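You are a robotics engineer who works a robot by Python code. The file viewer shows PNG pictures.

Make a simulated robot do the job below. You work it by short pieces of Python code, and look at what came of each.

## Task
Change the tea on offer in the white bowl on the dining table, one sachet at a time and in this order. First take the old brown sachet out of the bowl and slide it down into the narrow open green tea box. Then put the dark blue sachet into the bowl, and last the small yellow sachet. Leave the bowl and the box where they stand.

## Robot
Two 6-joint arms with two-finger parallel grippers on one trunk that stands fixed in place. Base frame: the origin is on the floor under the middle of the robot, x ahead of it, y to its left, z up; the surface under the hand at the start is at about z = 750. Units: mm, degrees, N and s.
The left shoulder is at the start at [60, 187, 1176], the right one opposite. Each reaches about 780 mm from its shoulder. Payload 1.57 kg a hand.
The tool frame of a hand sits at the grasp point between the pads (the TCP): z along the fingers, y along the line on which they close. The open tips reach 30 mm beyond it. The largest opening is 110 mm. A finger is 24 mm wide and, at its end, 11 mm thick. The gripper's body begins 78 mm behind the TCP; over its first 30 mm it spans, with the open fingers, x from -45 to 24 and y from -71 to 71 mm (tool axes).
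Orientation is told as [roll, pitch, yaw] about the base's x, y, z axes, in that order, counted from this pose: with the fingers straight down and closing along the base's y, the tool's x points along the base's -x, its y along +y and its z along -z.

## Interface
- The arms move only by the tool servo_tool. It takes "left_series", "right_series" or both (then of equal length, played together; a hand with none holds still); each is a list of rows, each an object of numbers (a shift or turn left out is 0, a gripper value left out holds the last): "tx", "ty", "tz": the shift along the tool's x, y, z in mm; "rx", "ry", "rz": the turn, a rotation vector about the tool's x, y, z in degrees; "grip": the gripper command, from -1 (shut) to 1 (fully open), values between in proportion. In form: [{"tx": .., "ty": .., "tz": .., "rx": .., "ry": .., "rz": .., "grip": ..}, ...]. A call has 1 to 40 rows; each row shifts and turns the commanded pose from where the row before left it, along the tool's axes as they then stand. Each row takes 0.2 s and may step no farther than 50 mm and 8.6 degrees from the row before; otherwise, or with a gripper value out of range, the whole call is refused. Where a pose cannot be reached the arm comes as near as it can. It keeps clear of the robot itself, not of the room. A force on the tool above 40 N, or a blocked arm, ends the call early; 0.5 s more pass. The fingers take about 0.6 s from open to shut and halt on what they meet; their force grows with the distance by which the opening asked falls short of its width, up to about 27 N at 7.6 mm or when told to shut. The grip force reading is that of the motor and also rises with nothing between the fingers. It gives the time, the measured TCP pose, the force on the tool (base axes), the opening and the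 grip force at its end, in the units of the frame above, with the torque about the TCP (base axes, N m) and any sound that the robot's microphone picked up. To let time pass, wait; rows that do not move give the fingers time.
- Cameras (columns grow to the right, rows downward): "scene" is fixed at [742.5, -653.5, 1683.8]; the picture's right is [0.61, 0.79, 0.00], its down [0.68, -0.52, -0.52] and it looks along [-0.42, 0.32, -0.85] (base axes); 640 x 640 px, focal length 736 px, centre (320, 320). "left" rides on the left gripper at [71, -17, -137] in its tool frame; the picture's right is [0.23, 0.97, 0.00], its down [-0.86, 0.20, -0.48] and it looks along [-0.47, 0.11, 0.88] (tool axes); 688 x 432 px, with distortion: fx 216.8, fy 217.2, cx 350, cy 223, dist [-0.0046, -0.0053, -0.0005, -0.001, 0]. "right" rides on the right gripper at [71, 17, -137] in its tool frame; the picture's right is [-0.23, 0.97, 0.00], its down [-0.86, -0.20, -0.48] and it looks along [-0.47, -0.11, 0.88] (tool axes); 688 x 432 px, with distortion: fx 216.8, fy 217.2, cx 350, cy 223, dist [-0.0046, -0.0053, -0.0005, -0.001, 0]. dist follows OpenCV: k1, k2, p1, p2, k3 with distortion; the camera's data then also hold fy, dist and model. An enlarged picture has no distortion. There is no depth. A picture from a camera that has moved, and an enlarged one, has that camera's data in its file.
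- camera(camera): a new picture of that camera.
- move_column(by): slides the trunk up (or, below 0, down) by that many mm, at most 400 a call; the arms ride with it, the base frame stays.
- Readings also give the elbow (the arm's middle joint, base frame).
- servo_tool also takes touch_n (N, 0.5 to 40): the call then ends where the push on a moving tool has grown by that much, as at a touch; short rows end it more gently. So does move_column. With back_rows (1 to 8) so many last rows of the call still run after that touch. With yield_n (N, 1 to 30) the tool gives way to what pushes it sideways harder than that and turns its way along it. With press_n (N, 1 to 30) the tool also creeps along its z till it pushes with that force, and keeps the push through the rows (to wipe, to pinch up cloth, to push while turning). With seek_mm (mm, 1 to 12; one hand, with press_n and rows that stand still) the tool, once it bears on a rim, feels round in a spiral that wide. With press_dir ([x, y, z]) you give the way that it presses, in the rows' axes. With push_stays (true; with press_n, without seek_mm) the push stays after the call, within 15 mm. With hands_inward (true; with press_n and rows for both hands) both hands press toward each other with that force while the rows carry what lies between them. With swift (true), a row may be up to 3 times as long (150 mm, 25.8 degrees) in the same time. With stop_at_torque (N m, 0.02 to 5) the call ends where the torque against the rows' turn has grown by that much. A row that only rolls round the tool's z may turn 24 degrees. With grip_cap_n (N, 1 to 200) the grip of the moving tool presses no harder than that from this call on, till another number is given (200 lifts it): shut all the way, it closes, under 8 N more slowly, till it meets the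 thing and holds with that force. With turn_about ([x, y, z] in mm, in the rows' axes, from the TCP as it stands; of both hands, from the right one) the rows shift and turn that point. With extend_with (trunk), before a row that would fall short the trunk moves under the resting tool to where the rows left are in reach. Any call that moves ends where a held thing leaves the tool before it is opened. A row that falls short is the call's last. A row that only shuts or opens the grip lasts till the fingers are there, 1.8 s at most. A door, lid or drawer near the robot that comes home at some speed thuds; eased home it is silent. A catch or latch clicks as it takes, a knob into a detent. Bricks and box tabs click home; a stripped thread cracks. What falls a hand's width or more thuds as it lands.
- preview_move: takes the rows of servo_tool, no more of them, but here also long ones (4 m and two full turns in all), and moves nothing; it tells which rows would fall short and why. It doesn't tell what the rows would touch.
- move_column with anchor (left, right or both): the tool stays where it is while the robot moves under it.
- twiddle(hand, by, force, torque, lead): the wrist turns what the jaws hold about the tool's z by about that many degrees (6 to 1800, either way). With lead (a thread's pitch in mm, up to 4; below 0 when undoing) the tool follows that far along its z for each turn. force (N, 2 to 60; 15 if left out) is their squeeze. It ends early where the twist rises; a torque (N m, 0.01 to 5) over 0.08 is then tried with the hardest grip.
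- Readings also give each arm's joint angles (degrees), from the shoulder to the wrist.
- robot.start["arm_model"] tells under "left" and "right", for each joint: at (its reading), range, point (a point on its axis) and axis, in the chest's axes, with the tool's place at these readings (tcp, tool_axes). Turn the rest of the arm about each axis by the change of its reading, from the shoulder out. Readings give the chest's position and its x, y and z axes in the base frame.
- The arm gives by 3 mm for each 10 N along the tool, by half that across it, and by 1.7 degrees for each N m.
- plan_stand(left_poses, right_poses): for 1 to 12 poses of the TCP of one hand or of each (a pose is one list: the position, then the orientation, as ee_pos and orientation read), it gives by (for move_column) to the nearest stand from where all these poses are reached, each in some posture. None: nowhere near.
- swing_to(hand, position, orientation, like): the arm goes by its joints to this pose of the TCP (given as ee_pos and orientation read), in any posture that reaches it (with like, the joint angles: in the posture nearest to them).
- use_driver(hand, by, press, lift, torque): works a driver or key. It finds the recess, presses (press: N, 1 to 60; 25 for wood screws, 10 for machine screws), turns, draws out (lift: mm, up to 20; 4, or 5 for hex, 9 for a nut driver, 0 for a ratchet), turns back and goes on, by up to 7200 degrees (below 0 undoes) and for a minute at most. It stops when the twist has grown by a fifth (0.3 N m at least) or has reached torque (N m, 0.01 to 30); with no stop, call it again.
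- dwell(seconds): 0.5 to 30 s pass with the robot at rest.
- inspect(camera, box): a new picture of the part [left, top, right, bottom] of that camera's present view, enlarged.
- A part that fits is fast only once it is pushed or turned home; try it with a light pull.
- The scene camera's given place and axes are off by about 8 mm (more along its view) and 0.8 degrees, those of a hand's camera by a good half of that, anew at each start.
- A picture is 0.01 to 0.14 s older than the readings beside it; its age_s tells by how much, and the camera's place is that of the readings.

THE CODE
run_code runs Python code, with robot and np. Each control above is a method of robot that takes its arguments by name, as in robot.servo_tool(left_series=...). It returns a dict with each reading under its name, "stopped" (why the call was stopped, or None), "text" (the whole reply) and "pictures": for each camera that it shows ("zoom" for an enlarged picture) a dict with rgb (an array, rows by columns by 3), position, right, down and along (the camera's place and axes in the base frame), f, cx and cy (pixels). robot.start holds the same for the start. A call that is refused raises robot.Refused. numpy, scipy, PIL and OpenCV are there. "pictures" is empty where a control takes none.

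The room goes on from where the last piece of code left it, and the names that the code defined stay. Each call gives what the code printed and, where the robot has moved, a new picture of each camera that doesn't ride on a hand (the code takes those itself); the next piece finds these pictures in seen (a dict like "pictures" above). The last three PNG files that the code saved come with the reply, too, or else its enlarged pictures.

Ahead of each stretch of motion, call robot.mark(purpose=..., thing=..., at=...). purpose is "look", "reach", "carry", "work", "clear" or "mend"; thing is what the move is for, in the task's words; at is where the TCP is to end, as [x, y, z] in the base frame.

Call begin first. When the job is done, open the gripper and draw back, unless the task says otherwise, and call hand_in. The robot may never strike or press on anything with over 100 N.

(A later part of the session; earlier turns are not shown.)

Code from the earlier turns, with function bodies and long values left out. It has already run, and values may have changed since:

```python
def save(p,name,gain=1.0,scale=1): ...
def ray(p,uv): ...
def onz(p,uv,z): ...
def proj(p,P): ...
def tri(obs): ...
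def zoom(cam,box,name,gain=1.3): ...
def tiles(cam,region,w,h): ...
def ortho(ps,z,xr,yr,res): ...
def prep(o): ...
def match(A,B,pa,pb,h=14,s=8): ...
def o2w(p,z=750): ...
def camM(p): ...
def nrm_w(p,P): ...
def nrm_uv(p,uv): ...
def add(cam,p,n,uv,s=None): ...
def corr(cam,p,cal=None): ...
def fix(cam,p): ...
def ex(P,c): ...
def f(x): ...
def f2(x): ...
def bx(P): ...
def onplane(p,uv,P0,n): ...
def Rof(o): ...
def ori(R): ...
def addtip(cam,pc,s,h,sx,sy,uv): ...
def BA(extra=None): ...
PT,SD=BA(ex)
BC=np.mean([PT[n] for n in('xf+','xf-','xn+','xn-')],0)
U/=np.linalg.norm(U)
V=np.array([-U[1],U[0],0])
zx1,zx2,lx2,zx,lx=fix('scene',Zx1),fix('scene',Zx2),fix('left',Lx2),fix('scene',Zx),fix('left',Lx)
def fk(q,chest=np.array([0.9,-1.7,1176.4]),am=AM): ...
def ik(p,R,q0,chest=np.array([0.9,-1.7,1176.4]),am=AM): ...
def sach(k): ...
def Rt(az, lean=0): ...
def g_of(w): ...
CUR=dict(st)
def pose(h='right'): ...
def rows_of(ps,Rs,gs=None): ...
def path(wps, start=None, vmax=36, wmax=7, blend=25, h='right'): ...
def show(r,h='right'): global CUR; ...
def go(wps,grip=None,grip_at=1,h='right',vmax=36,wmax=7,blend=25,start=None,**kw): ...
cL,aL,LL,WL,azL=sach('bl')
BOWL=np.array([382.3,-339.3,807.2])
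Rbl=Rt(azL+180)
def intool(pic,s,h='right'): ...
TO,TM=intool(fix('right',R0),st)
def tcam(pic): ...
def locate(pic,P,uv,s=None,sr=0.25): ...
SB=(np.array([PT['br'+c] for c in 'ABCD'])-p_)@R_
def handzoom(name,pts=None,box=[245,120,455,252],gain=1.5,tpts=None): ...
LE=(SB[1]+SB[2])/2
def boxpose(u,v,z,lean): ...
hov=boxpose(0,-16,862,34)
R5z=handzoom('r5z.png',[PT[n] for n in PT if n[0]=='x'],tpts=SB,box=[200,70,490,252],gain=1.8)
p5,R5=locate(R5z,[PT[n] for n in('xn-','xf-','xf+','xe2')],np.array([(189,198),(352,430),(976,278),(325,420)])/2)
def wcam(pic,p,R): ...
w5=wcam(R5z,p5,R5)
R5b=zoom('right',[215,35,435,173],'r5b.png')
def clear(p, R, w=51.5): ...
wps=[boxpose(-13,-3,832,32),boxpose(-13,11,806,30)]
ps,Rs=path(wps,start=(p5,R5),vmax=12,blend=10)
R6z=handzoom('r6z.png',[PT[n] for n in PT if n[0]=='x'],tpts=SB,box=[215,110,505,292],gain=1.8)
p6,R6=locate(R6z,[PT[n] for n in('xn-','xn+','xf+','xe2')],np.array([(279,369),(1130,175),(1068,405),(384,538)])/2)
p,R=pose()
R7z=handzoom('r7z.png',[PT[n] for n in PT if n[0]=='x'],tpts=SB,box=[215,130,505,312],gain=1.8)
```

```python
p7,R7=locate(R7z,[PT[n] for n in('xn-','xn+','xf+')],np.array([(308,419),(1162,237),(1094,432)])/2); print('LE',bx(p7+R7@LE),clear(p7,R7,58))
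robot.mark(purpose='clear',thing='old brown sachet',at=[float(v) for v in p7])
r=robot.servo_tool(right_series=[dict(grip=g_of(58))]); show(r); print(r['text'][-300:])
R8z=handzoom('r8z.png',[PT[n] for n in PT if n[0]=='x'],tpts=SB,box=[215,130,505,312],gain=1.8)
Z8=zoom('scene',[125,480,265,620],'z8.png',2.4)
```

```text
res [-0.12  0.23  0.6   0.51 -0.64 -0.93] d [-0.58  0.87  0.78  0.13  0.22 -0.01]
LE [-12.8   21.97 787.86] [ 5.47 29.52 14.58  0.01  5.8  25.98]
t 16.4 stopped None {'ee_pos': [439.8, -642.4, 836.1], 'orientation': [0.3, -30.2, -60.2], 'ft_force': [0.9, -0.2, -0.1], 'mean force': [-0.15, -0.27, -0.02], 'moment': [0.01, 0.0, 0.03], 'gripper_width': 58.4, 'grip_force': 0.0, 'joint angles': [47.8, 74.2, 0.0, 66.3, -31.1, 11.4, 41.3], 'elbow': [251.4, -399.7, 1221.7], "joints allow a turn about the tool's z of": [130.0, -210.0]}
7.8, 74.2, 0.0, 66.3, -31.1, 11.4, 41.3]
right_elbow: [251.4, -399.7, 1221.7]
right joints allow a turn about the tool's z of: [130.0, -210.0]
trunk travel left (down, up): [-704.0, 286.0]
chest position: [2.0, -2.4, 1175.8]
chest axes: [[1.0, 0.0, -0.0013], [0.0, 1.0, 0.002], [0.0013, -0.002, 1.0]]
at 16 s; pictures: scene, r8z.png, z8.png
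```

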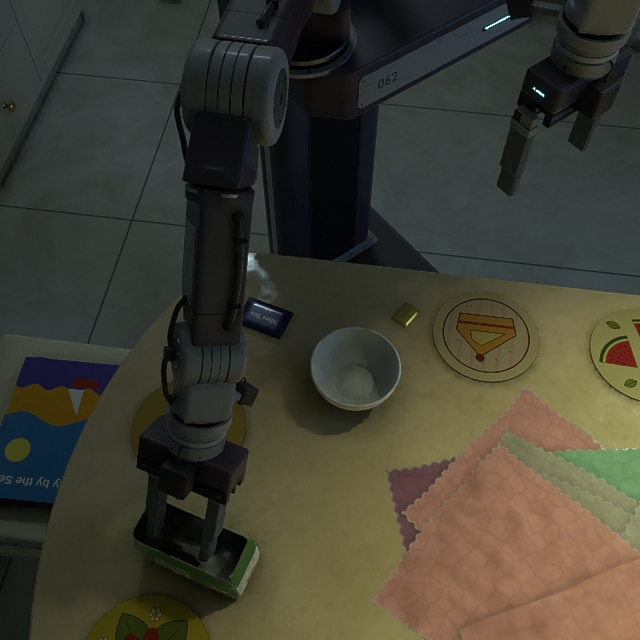

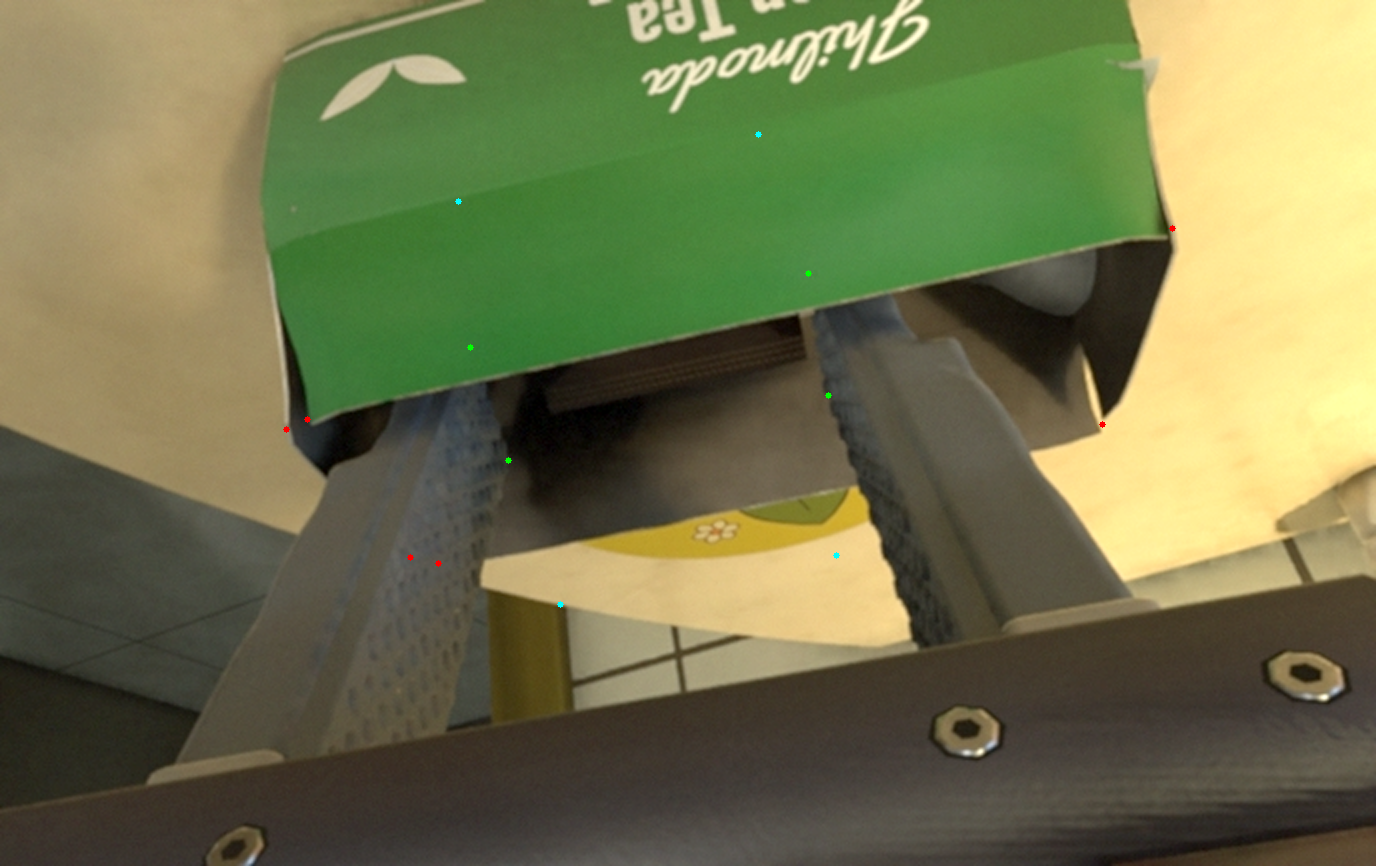

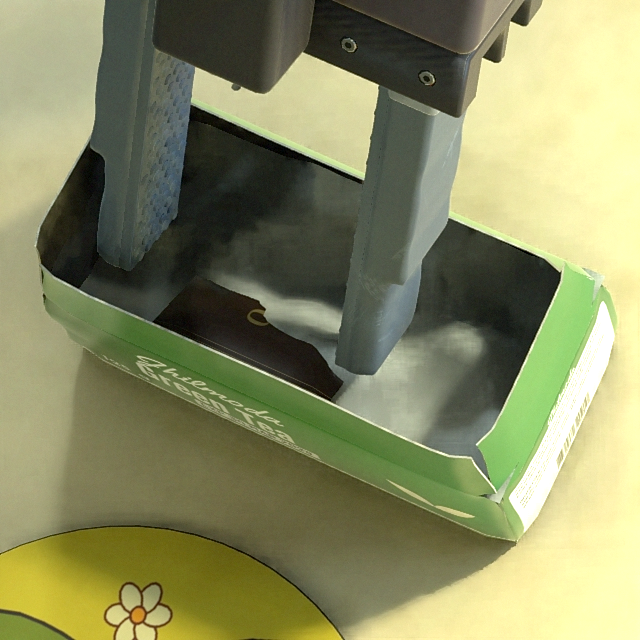

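```python
w8=wcam(R8z,p7,R7); print('top edge',[bx(onplane(w8,np.array(uv)/2,BC-24*V,V)) for uv in((550,413),(806,357))])
def jpath(wps,start=None,vmax=36,wmax=7,blend=25):
    # like path, but the later legs go straight in joint angles (through the wrist's straight pose)
    W=[start or pose()]+list(wps); q=CUR['right_joint angles']; Q=[]
    for p,R in W: q,e=ik(p,R,q); Q.append(q)
    return W,Q
pout=(p7-38*R7[:,2]+[0,0,25],R7)
hovL=(np.array([cL[0],cL[1],822.]),Rbl)
q0,_=ik(p7,R7,CUR['right_joint angles']); q1,_=ik(*pout,q0); q2,_=ik(hovL[0]+[0,0,35],Rbl,[51,50,0,136,0,-7,-81]); print(q0,q1,q2)
mid=[]
for t in np.linspace(0,1,9)[1:-1]:
    q=q1+(q2-q1)*t
    k=min(1,t*1.6); d=q1[4]+(q2[4]-q1[4])*k-q[4]; q[4]+=d; q[6]-=d
    mid.append(fk(q)[:2])
wps=[pout]+mid+[(hovL[0]+[0,0,35],Rbl),hovL]
ps,Rs=path(wps,start=(p7,R7),blend=22); q=q0
for p,R in zip(ps,Rs):
    q,e=ik(p,R,q); print(p,'tip z',(p+30*R[:,2])[2].round(0),clear(p,R,58)[::2].round(0),q.round(0))
print(robot.preview_move(right_series=rows_of(ps,Rs))['text'])
```

```text
top edge [array([-36.22, -24.  , 802.36]), array([ 15.54, -24.  , 801.76])]
[ 47.76  75.18   0.    64.66 -27.85  12.24  37.61] [ 47.29  62.62   0.    78.15 -30.87  11.59  41.06] [ 51.23  45.7    0.   138.25  -0.2   -3.87 -80.87]
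[ 439.52 -641.53  837.28] tip z 811.0 [ 5. 15.  6.] [ 48.  75.   0.  65. -28.  12.  38.]
[ 438.05 -639.05  846.1 ] tip z 820.0 [ 7. 13.  9.] [ 48.  73.   0.  67. -29.  12.  39.]
[ 434.47 -633.03  867.53] tip z 842.0 [12. 26. 12.] [ 48.  68.   0.  72. -30.  11.  40.]
[ 427.32 -622.15  889.85] tip z 864.0 [29. 51. 28.] [ 47.  63.   0.  79. -30.  11.  39.]
[ 415.87 -607.    885.53] tip z 859.0 [32. 60. 30.] [ 48.  61.   0.  83. -27.  10.  30.]
[ 403.35 -590.91  877.72] tip z 850.0 [33. 71. 31.] [ 48.  60.   0.  87. -24.   9.  20.]
[ 390.11 -574.35  870.9 ] tip z 843.0 [40. 86. 38.] [ 48.  59.   0.  91. -20.   8.  11.]
[ 376.26 -557.47  864.98] tip z 837.0 [ 54. 104.  52.] [ 48.  58.   0.  95. -17.   7.   1.]
[ 361.79 -540.26  859.96] tip z 831.0 [ 73. 123.  70.] [ 49.  57.   0. 100. -13.   6.  -9.]
[ 346.62 -522.78  855.97] tip z 827.0 [ 93. 143.  91.] [ 49.  55.   0. 104.  -9.   5. -20.]
[ 330.91 -505.09  852.78] tip z 824.0 [114. 165. 112.] [ 49.  54.   0. 108.  -6.   4. -30.]
[ 314.51 -487.2   850.69] tip z 821.0 [137. 187. 135.] [ 50.  53.   0. 113.  -2.   3. -40.]
[ 297.61 -469.18  849.43] tip z 820.0 [160. 211. 158.] [ 50.  52.   0. 117.   2.   2. -51.]
[ 280.12 -451.01  849.2 ] tip z 819.0 [185. 235. 183.] [ 50.  50.   0. 121.  10.   0. -65.]
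[ 262.56 -432.43  849.94] tip z 820.0 [209. 260. 207.] [ 50.  49.   0. 126.  -8.  -1. -54.]
[ 244.98 -413.46  851.6 ] tip z 822.0 [234. 285. 232.] [ 51.  48.   0. 130.  -3.  -2. -66.]
[ 227.44 -394.08  854.37] tip z 824.0 [261. 311. 258.] [ 51.  47.   0. 135.  -2.  -3. -74.]
[ 214.52 -379.67  847.65] tip z 818.0 [280. 330. 277.] [ 51.  48.   0. 137.  -0.  -5. -80.]
[ 212.88 -377.85  829.96] tip z 800.0 [282. 332. 279.] [ 51.  52.   0. 136.  -0.  -8. -81.]
[ 212.88 -377.85  822.  ] tip z 792.0 [282. 332. 279.] [ 51.  54.   0. 135.  -0.  -9. -81.]
every row is in reach
at 16 s; pictures: scene
```

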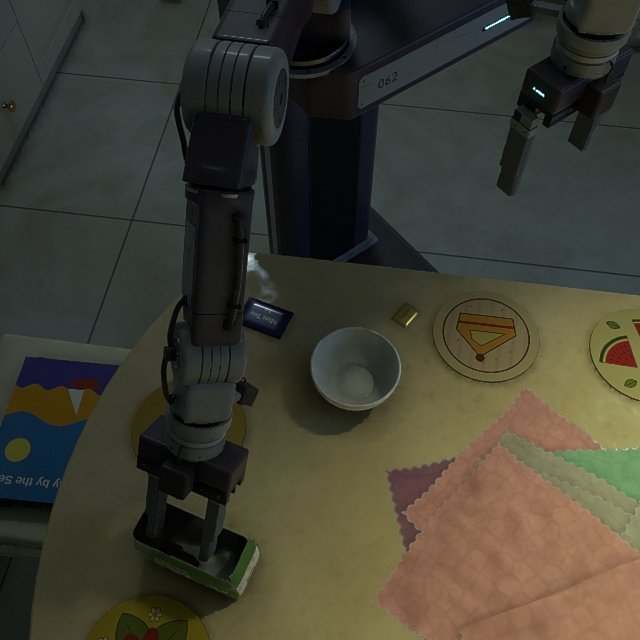

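```python
pout=(p7-32*R7[:,2]+[0,0,22],R7)
robot.mark(purpose='clear',thing='old brown sachet',at=[float(v) for v in pout[0]])
r=go([pout],start=(p7,R7),vmax=24)
pL=np.array([cL[0],cL[1],780.7])
robot.mark(purpose='reach',thing='dark blue sachet',at=[float(v) for v in pL])
mid2=[(np.array([p[0],p[1],z]),R) for (p,R),z in zip(mid,np.linspace(887,857,9)[1:-1])]
wps=mid2+[(hovL[0]+[0,0,33],Rbl),hovL]
ps,Rs=path(wps,blend=25); pv=robot.preview_move(right_series=rows_of(ps,Rs))['text']; print(pv)
if pv.startswith('every row'):
    r=go(wps,grip=66,grip_at=5,blend=25)
    S9=dict(CUR)
    R9z=handzoom('r9z.png',[PT['bl'+c] for c in 'ABCD'],box=[245,115,455,247],gain=1.8)
    Z9=zoom('scene',[120,470,280,630],'z9.png',2)
```

```text
t 17.6 stopped None {'ee_pos': [430.5, -628.5, 888.4], 'orientation': [0.3, -30.0, -60.1], 'ft_force': [0.3, -0.3, -0.3], 'moment': [0.04, 0.0, -0.01], 'gripper_width': 58.4, 'grip_force': 0.2, 'joint angles': [47.3, 63.2, 0.0, 78.0, -34.3, 10.9, 45.0], 'elbow': [242.2, -386.5, 1274.8], "joints allow a turn about the tool's z of": [130.0, -220.0]}
every row is in reach
t 21.4 stopped None {'ee_pos': [212.6, -379.0, 821.1], 'orientation': [0.0, 0.3, 30.0], 'ft_force': [0.5, -0.7, 0.0], 'moment': [0.03, 0.02, -0.01], 'gripper_width': 66.4, 'grip_force': 0.1, 'joint angles': [51.2, 53.6, 0.0, 135.7, 1.7, -9.5, -82.7], 'elbow': [220.5, -382.0, 1318.4], "joints allow a turn about the tool's z of": [250.0, -90.0]}
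at 21 s; pictures: scene, r9z.png, z9.png
```

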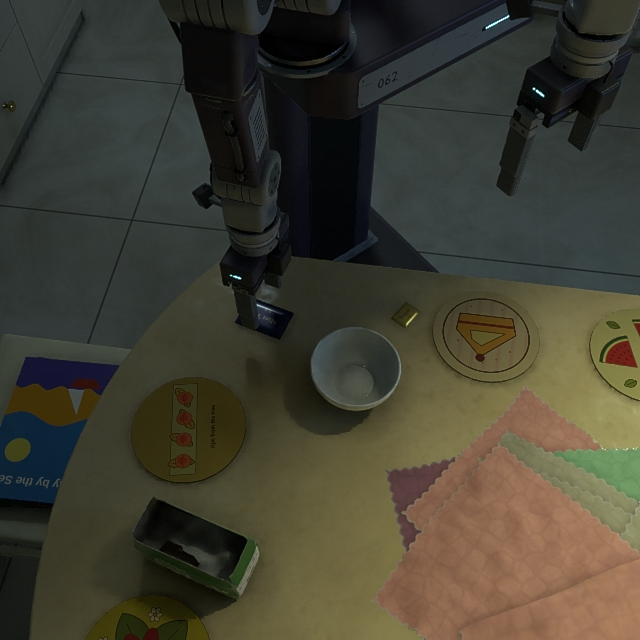

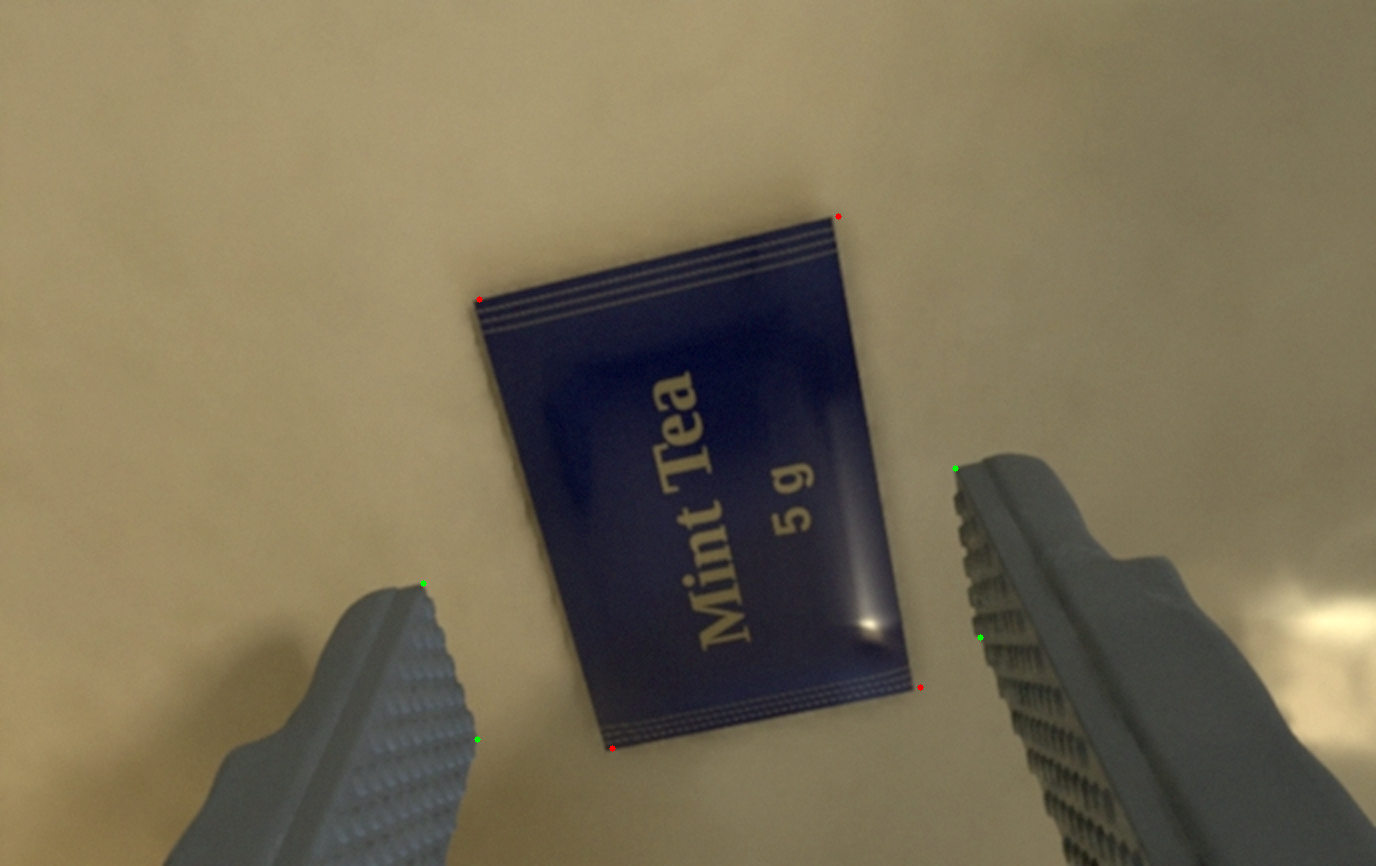

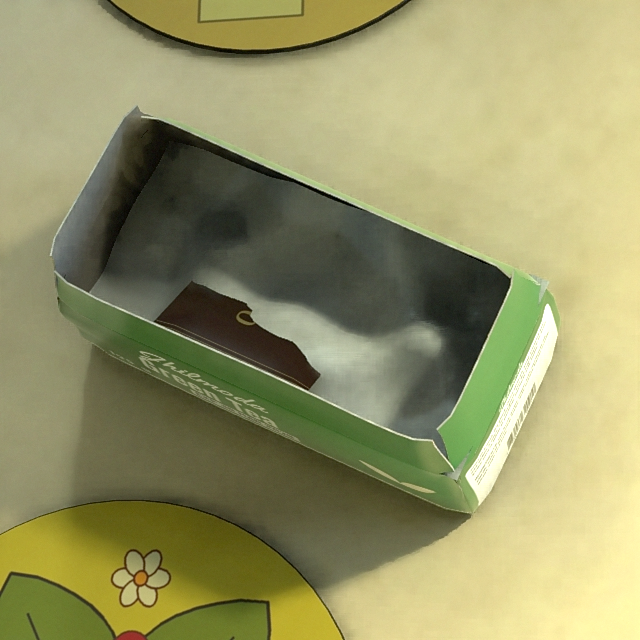

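```python
p9,R9=locate(R9z,[PT['bl'+c] for c in 'ABCD'],np.array([(606,751),(474,301),(833,217),(913,690)])/2); print(p9)
r=go([(pL+[0,0,4],Rbl)],start=(p9,R9),vmax=15)
r=robot.servo_tool(right_series=[dict(tz=1.0)]*6,touch_n=1.5); show(r)
R10z=handzoom('r10z.png',[PT['bl'+c] for c in 'ABCD'],box=[245,130,455,262],gain=1.8)
```

```text
res [ 0.11 -0.18 -0.41 -0.64 -0.11  0.79  0.49 -0.03] d [-0.08  0.    0.57 -0.05  0.02  0.01]
[ 212.52 -379.    821.67]
t 22.4 stopped None {'ee_pos': [212.1, -377.4, 784.2], 'orientation': [-0.1, 0.4, 30.0], 'ft_force': [0.3, -0.1, 2.7], 'moment': [-0.11, -0.06, 0.03], 'gripper_width': 66.4, 'grip_force': 0.0, 'joint angles': [51.1, 61.9, 0.0, 131.6, 1.3, -13.7, -82.2], 'elbow': [229.2, -397.9, 1281.9], "joints allow a turn about the tool's z of": [250.0, -90.0]}
t 23.2 stopped stopped in row 2 (right hand): the force on the tool changed by as much as was asked; the commanded pose now lies on the row's line, as far along as the tool got {'ee_pos': [211.8, -377.7, 784.3], 'orientation': [-0.3, -0.1, 30.0], 'ft_force': [0.2, -0.1, 1.2], 'moment': [-0.02, 0.0, -0.01], 'gripper_width': 66.4, 'grip_force': 0.1, 'joint angles': [51.5, 61.9, 0.0, 131.8, 0.3, -14.1, -81.7], 'elbow': [226.0, -395.1, 1279.4], "joints allow a turn about the tool's z of": [250.0, -90.0]}
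at 23 s; pictures: scene, r10z.png
```

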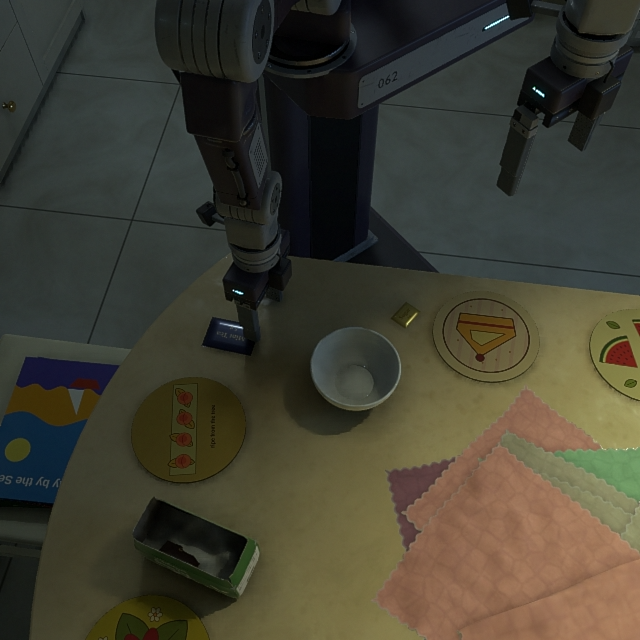

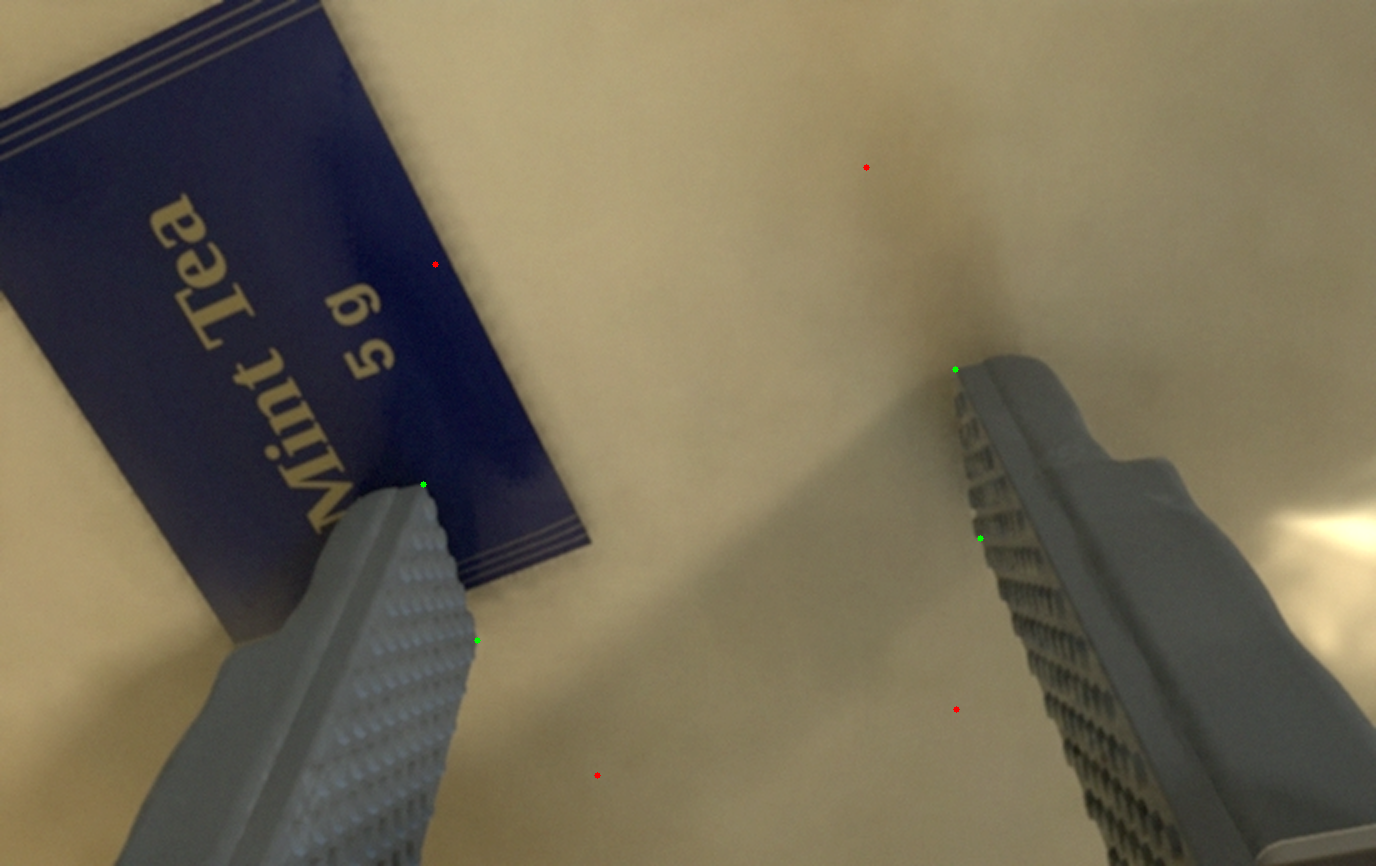

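```python
R11z=handzoom('r11z.png',box=[190,95,430,246],gain=1.8)
Z11=zoom('scene',[185,280,295,390],'z11.png',2)
```

```text
at 23 s; pictures: r11z.png, z11.png
```

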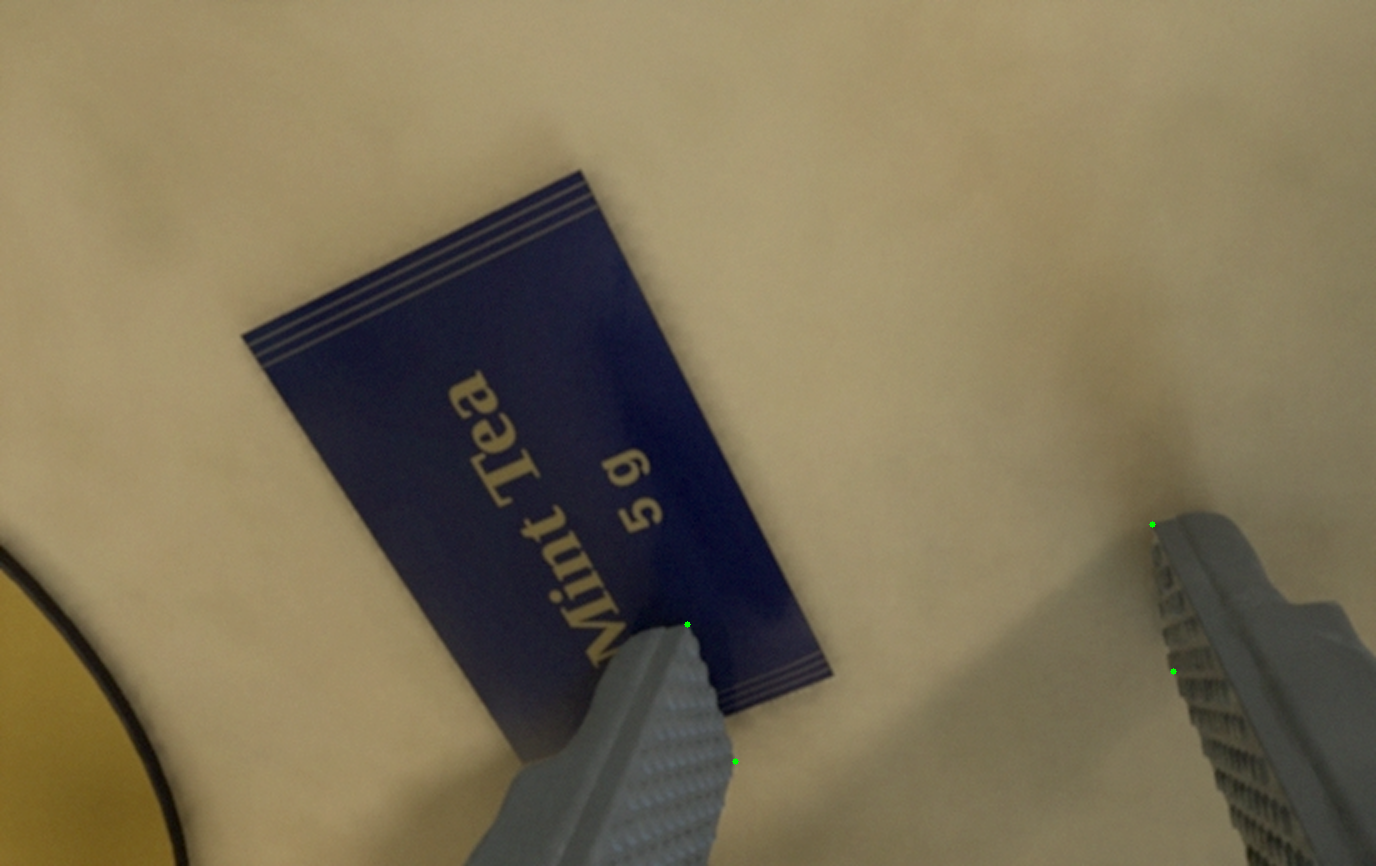

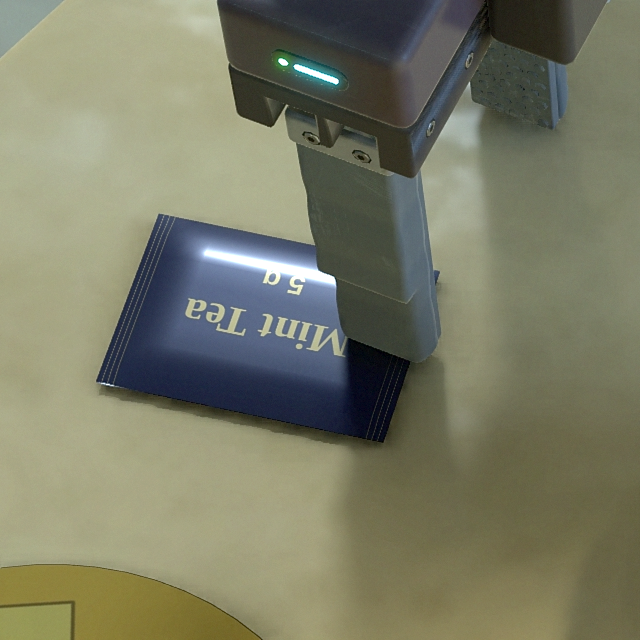

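```python
z11=fix('scene',Z11)
for c,uv in zip('ABCD',((384,442),(96,381),(159,213),(440,271))): PT['bl'+c]=onz(z11,uv,752.3)
print([PT['bl'+c] for c in 'BCD'],[onz(fix('right',R11z),np.array(uv)/2,752.3) for uv in((241,336),(581,170),(834,675))])
cL,aL,LL,WL,azL=sach('bl'); print(cL,LL,WL,azL)
Rbl=Rt(azL+180); pL=np.array([cL[0],cL[1],780.7])
robot.mark(purpose='mend',thing='dark blue sachet',at=[float(v) for v in pL])
p,R=pose()
r=go([(p+[0,0,20],R),(pL+[0,0,17],Rbl)],vmax=20,blend=8)
R12z=handzoom('r12z.png',[PT['bl'+c] for c in 'ABCD'],box=[245,125,455,257],gain=1.8)
```

```text
[array([ 196.98, -479.69,  752.3 ]), array([ 163.79, -439.77,  752.3 ]), array([ 222.28, -391.32,  752.3 ])] [array([ 197.72, -479.57,  752.3 ]), array([ 164.84, -439.86,  752.3 ]), array([ 222.76, -391.96,  752.3 ])]
[ 209.66 -435.48  752.3 ] 76.01848128416813 51.91314905084536 39.635229992637626
t 25.2 stopped None {'ee_pos': [210.1, -434.5, 797.6], 'orientation': [0.2, 0.0, 39.3], 'ft_force': [-1.0, 0.8, 0.3], 'moment': [0.01, -0.01, -0.01], 'gripper_width': 66.4, 'grip_force': 0.0, 'joint angles': [58.7, 59.1, 0.0, 122.7, 2.8, -1.8, -101.0], 'elbow': [200.6, -412.9, 1295.7], "joints allow a turn about the tool's z of": [300.0, -100.0]}
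at 25 s; pictures: scene, r12z.png
```

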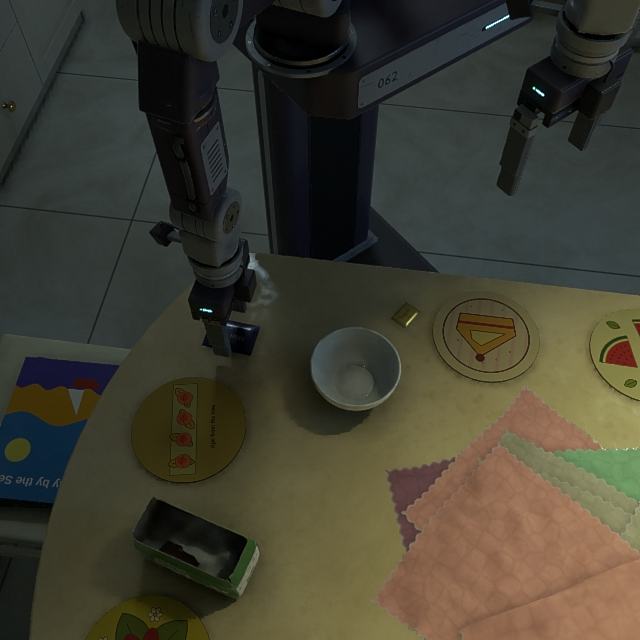

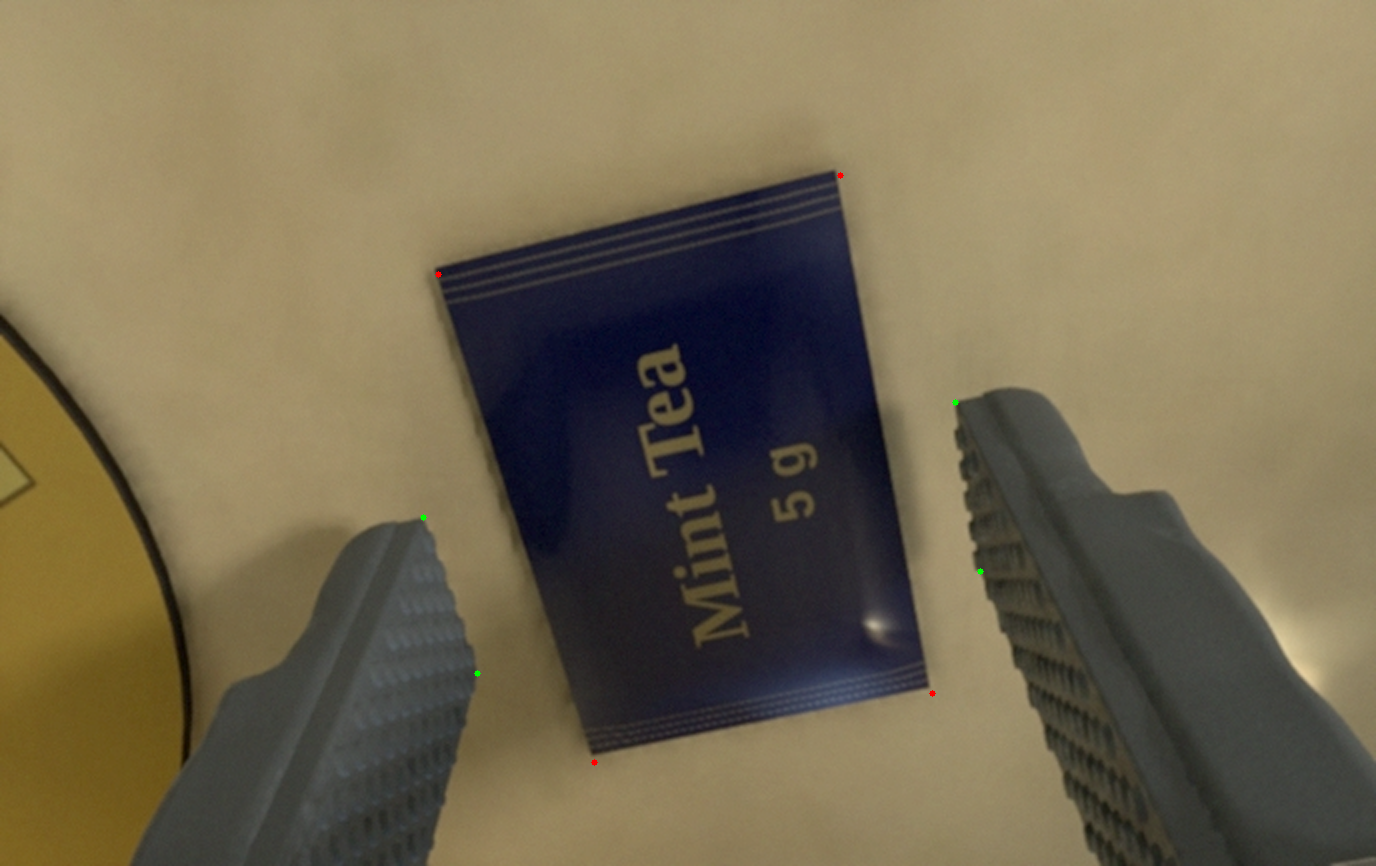

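```python
p12,R12=locate(R12z,[PT['bl'+c] for c in 'ABCD'],np.array([(591,756),(435,268),(836,170),(929,688)])/2); print(p12)
robot.mark(purpose='reach',thing='dark blue sachet',at=[float(v) for v in pL])
d=R12.T@(pL-p12); print(d)
rows=[dict(tx=float(d[0]/3),ty=float(d[1]/3),tz=float((d[2]-3)/3))]*3+[dict(tz=1.2)]*4
r=robot.servo_tool(right_series=rows,touch_n=1.5); show(r)
R13z=handzoom('r13z.png',[PT['bl'+c] for c in 'ABCD'],box=[245,130,455,262],gain=1.8)
```

```text
res [ 0.02  0.31 -0.15  0.07  0.22  0.02 -0.11 -0.42] d [-0.24 -0.53  0.67  0.06  0.03 -0.05]
[ 209.86 -435.03  798.27]
[ 0.44 -0.26 17.57]
t 27.3 stopped stopped in row 7 (right hand): the force on the tool changed by as much as was asked; the commanded pose now lies on the row's line, as far along as the tool got {'ee_pos': [210.3, -434.9, 779.2], 'orientation': [0.2, 0.2, 39.5], 'ft_force': [0.4, -0.3, -0.6], 'moment': [0.03, 0.01, 0.0], 'gripper_width': 66.4, 'grip_force': 0.1, 'joint angles': [58.7, 62.7, 0.0, 120.7, 3.9, -3.4, -102.0], 'elbow': [199.0, -416.8, 1275.2], "joints allow a turn about the tool's z of": [280.0, -80.0]}
at 27 s; pictures: scene, r13z.png
```

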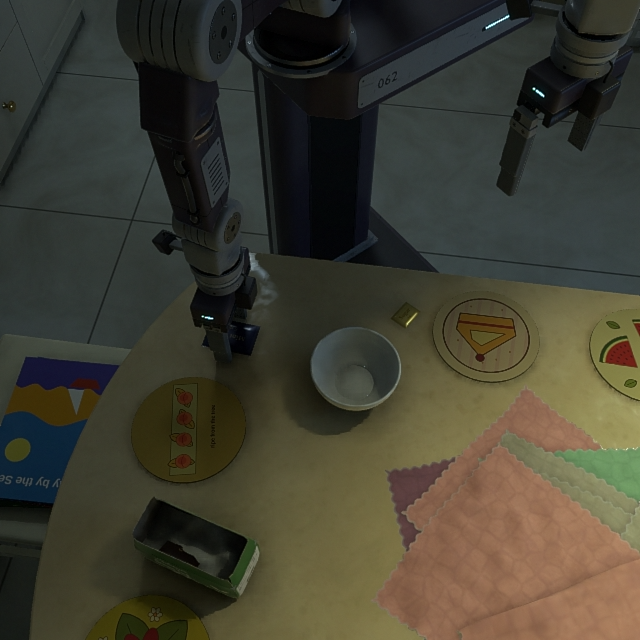

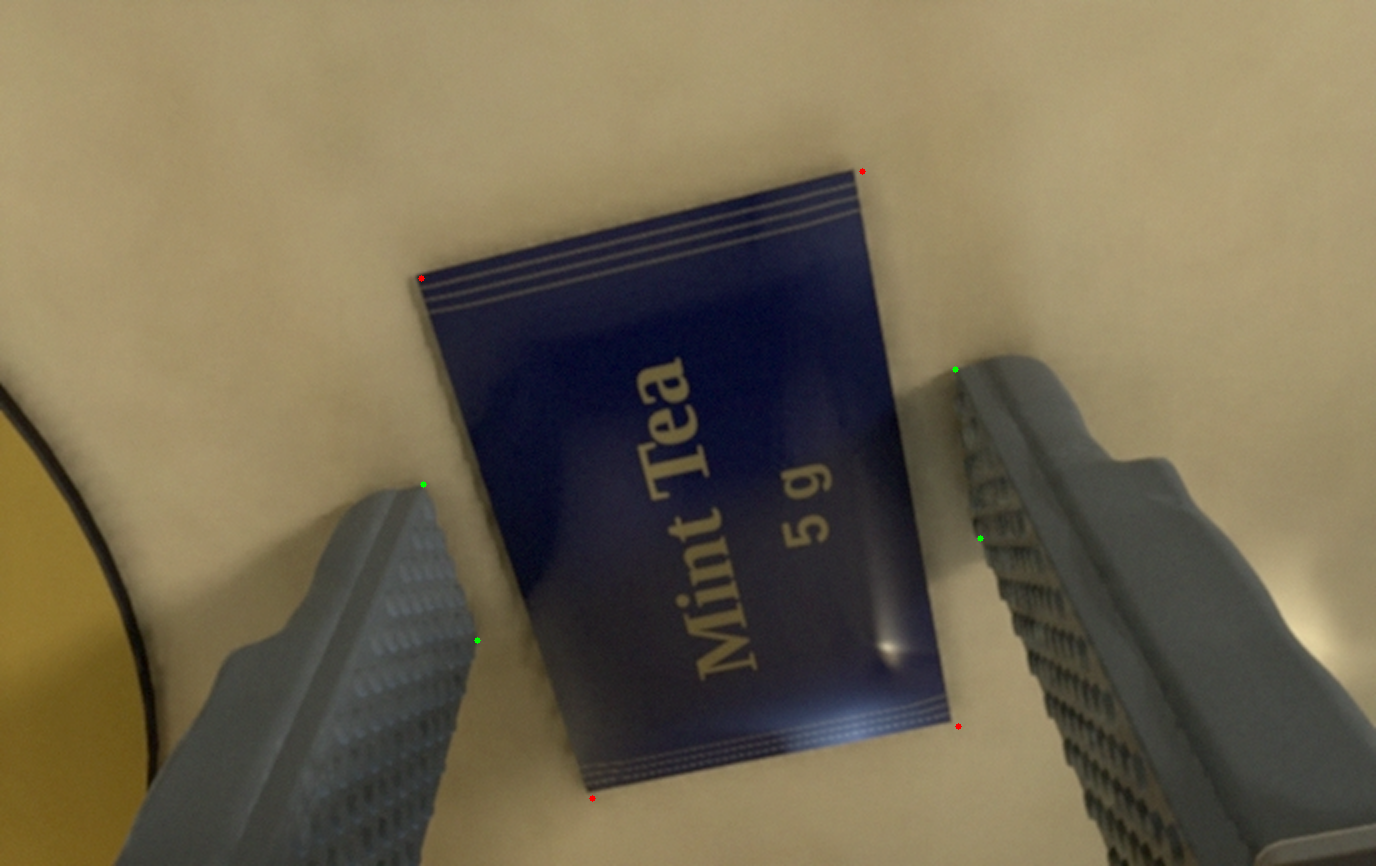

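```python
p13,R13=locate(R13z,[PT['bl'+c] for c in 'ABCD'],np.array([(588,792),(415,274),(853,169),(950,722)])/2); print(p13)
SL=(np.array([PT['bl'+c] for c in 'ABCD'])-p13)@R13; print(SL); SL[:,1]-=SL[:,1].mean()
r=robot.servo_tool(right_series=[dict(grip=-1)],grip_cap_n=7); show(r)
R14z=handzoom('r14z.png',tpts=SL,box=[245,130,455,262],gain=1.8)
Rpl=Rt(205)
ppl=np.array([BOWL[0],BOWL[1],778.0])-Rpl@SL.mean(0); print(ppl)
dirb=(ppl-p13)*[1,1,0];dirb/=np.linalg.norm(dirb)
wps=[(p13+[0,0,45],R13),(p13+35*dirb+[0,0,82],Rt(217)),(np.r_[ppl[:2],862.],Rpl),(ppl+[0,0,16],Rpl)]
ps,Rs=path(wps,start=(p13,R13),vmax=30,blend=18)
for p,R in zip(ps,Rs):
    c=p+SL@R.T; print(p, 'low',c[:,2].min().round(1),'r',np.linalg.norm(c[:,:2]-BOWL[:2],axis=1).round(0))
print(robot.preview_move(right_series=rows_of(ps,Rs))['text'])
```

```text
res [-1.09  0.61  0.36  0.32  0.38 -0.1   0.17 -0.84] d [-0.56 -0.53  1.87  0.12  0.02  0.14]
[ 209.74 -435.43  781.07]
[[-38.26 -25.8   28.59]
 [ 37.83 -26.17  28.88]
 [ 38.17  25.75  28.94]
 [-37.78  26.11  28.66]]
t 28.6 stopped None {'ee_pos': [209.8, -435.0, 780.4], 'orientation': [0.1, 0.1, 39.5], 'ft_force': [0.5, -0.5, 0.6], 'mean force': [-0.1, 0.11, -0.04], 'moment': [-0.01, -0.02, 0.03], 'gripper_width': 51.4, 'grip_force': 7.0, 'joint angles': [58.7, 62.7, 0.0, 120.8, 2.1, -3.5, -100.2], 'elbow': [201.2, -416.4, 1279.1], "joints allow a turn about the tool's z of": [280.0, -80.0]}
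[ 382.29 -339.3   806.77]
[ 209.74 -435.43  781.07] low 752.3 r [157. 232. 241. 168.]
[ 209.74 -435.43  788.51] low 759.7 r [157. 232. 241. 168.]
[ 209.74 -435.43  806.58] low 777.8 r [157. 232. 241. 168.]
[ 215.55 -432.19  831.58] low 802.8 r [150. 226. 234. 161.]
[ 231.28 -423.43  851.94] low 823.0 r [133. 209. 215. 143.]
[ 251.39 -412.23  862.6 ] low 833.7 r [111. 187. 192. 119.]
[ 275.39 -398.86  862.8 ] low 833.9 r [ 85. 161. 164.  92.]
[ 299.54 -385.4   862.62] low 833.7 r [ 60. 134. 136.  65.]
[ 323.69 -371.95  862.44] low 833.5 r [ 38. 108. 109.  40.]
[ 347.83 -358.5   862.26] low 833.3 r [27. 82. 82. 25.]
[ 371.4  -345.37  861.42] low 832.5 r [37. 57. 56. 36.]
[ 382.18 -339.36  846.04] low 817.1 r [46. 46. 46. 46.]
[ 382.29 -339.3   829.15] low 800.2 r [46. 46. 46. 46.]
[ 382.29 -339.3   822.77] low 793.8 r [46. 46. 46. 46.]
every row is in reach
at 29 s; pictures: scene, r14z.png
```

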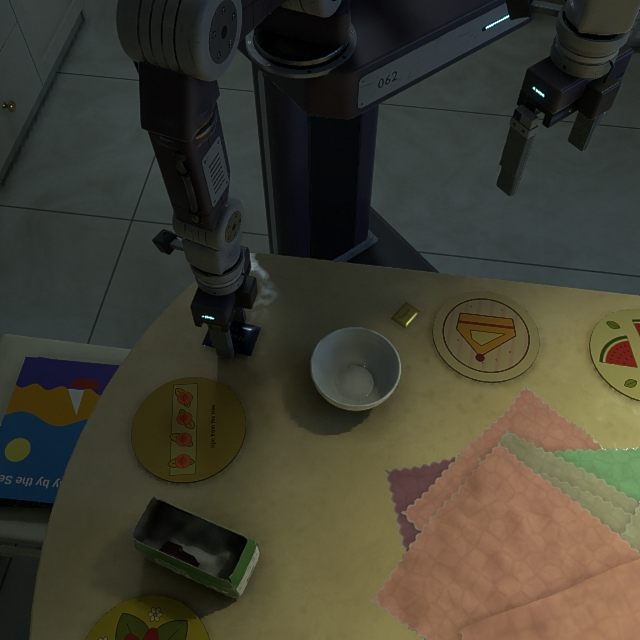

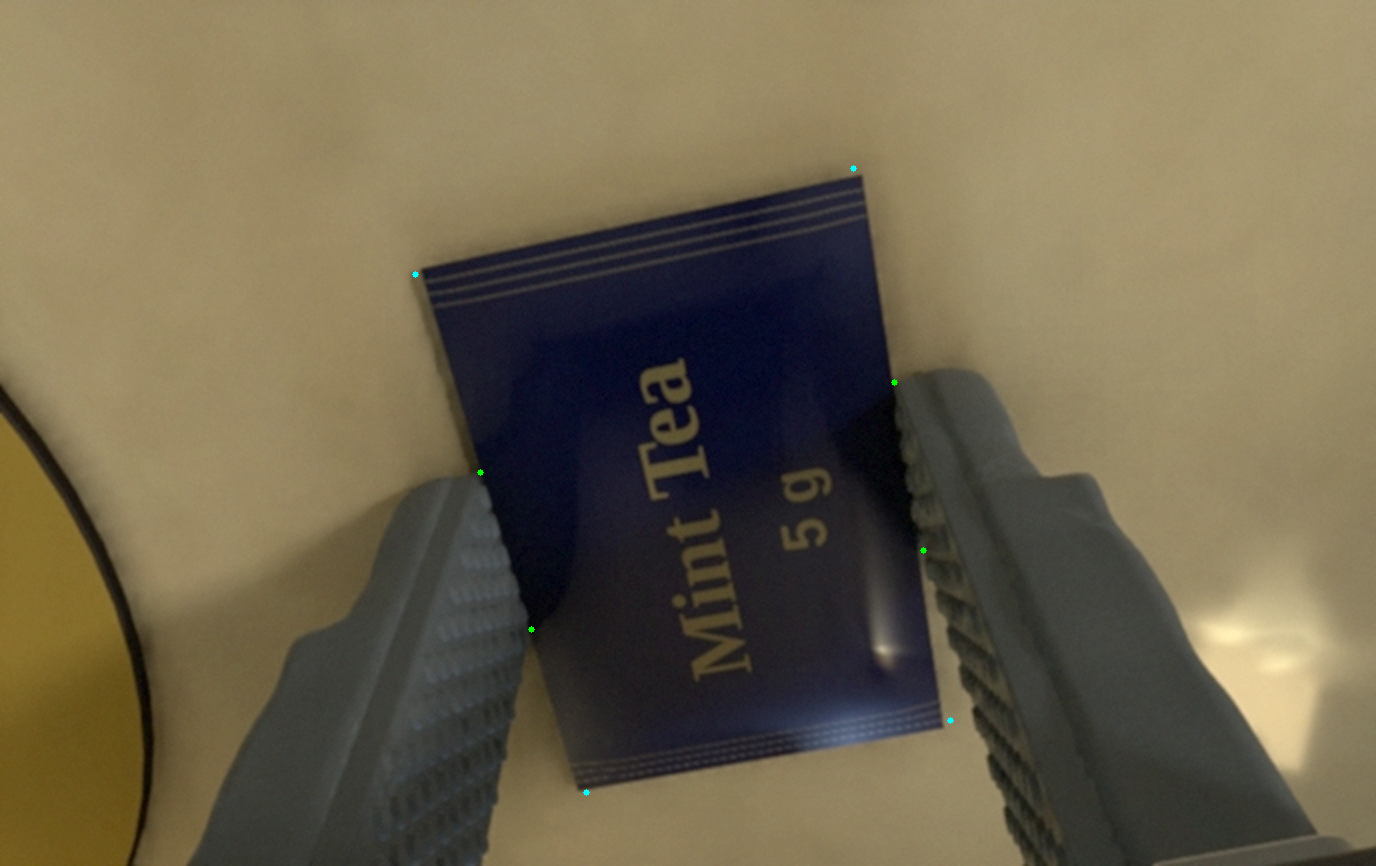

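```python
robot.mark(purpose='carry',thing='dark blue sachet',at=[float(v) for v in ppl])
wps[-1]=(ppl+[0,0,36],Rpl)
r=go(wps,start=(p13,R13),vmax=30,blend=18)
RIM=np.array([BOWL+62.3*np.array([np.cos(a),np.sin(a),0]) for a in np.linspace(0,2*np.pi,24,endpoint=False)])
R15z=handzoom('r15z.png',RIM,tpts=SL,box=[225,110,475,267],gain=1.6)
```

```text
t 31.5 stopped None {'ee_pos': [381.1, -338.4, 843.4], 'orientation': [0.2, -0.3, 25.0], 'ft_force': [-0.2, 0.2, -0.1], 'moment': [0.04, 0.0, 0.02], 'gripper_width': 51.4, 'grip_force': 7.0, 'joint angles': [25.4, 53.5, 0.0, 110.0, 1.1, 16.3, -51.4], 'elbow': [284.4, -294.1, 1321.3], "joints allow a turn about the tool's z of": [220.0, -120.0]}
at 31 s; pictures: scene, r15z.png
```

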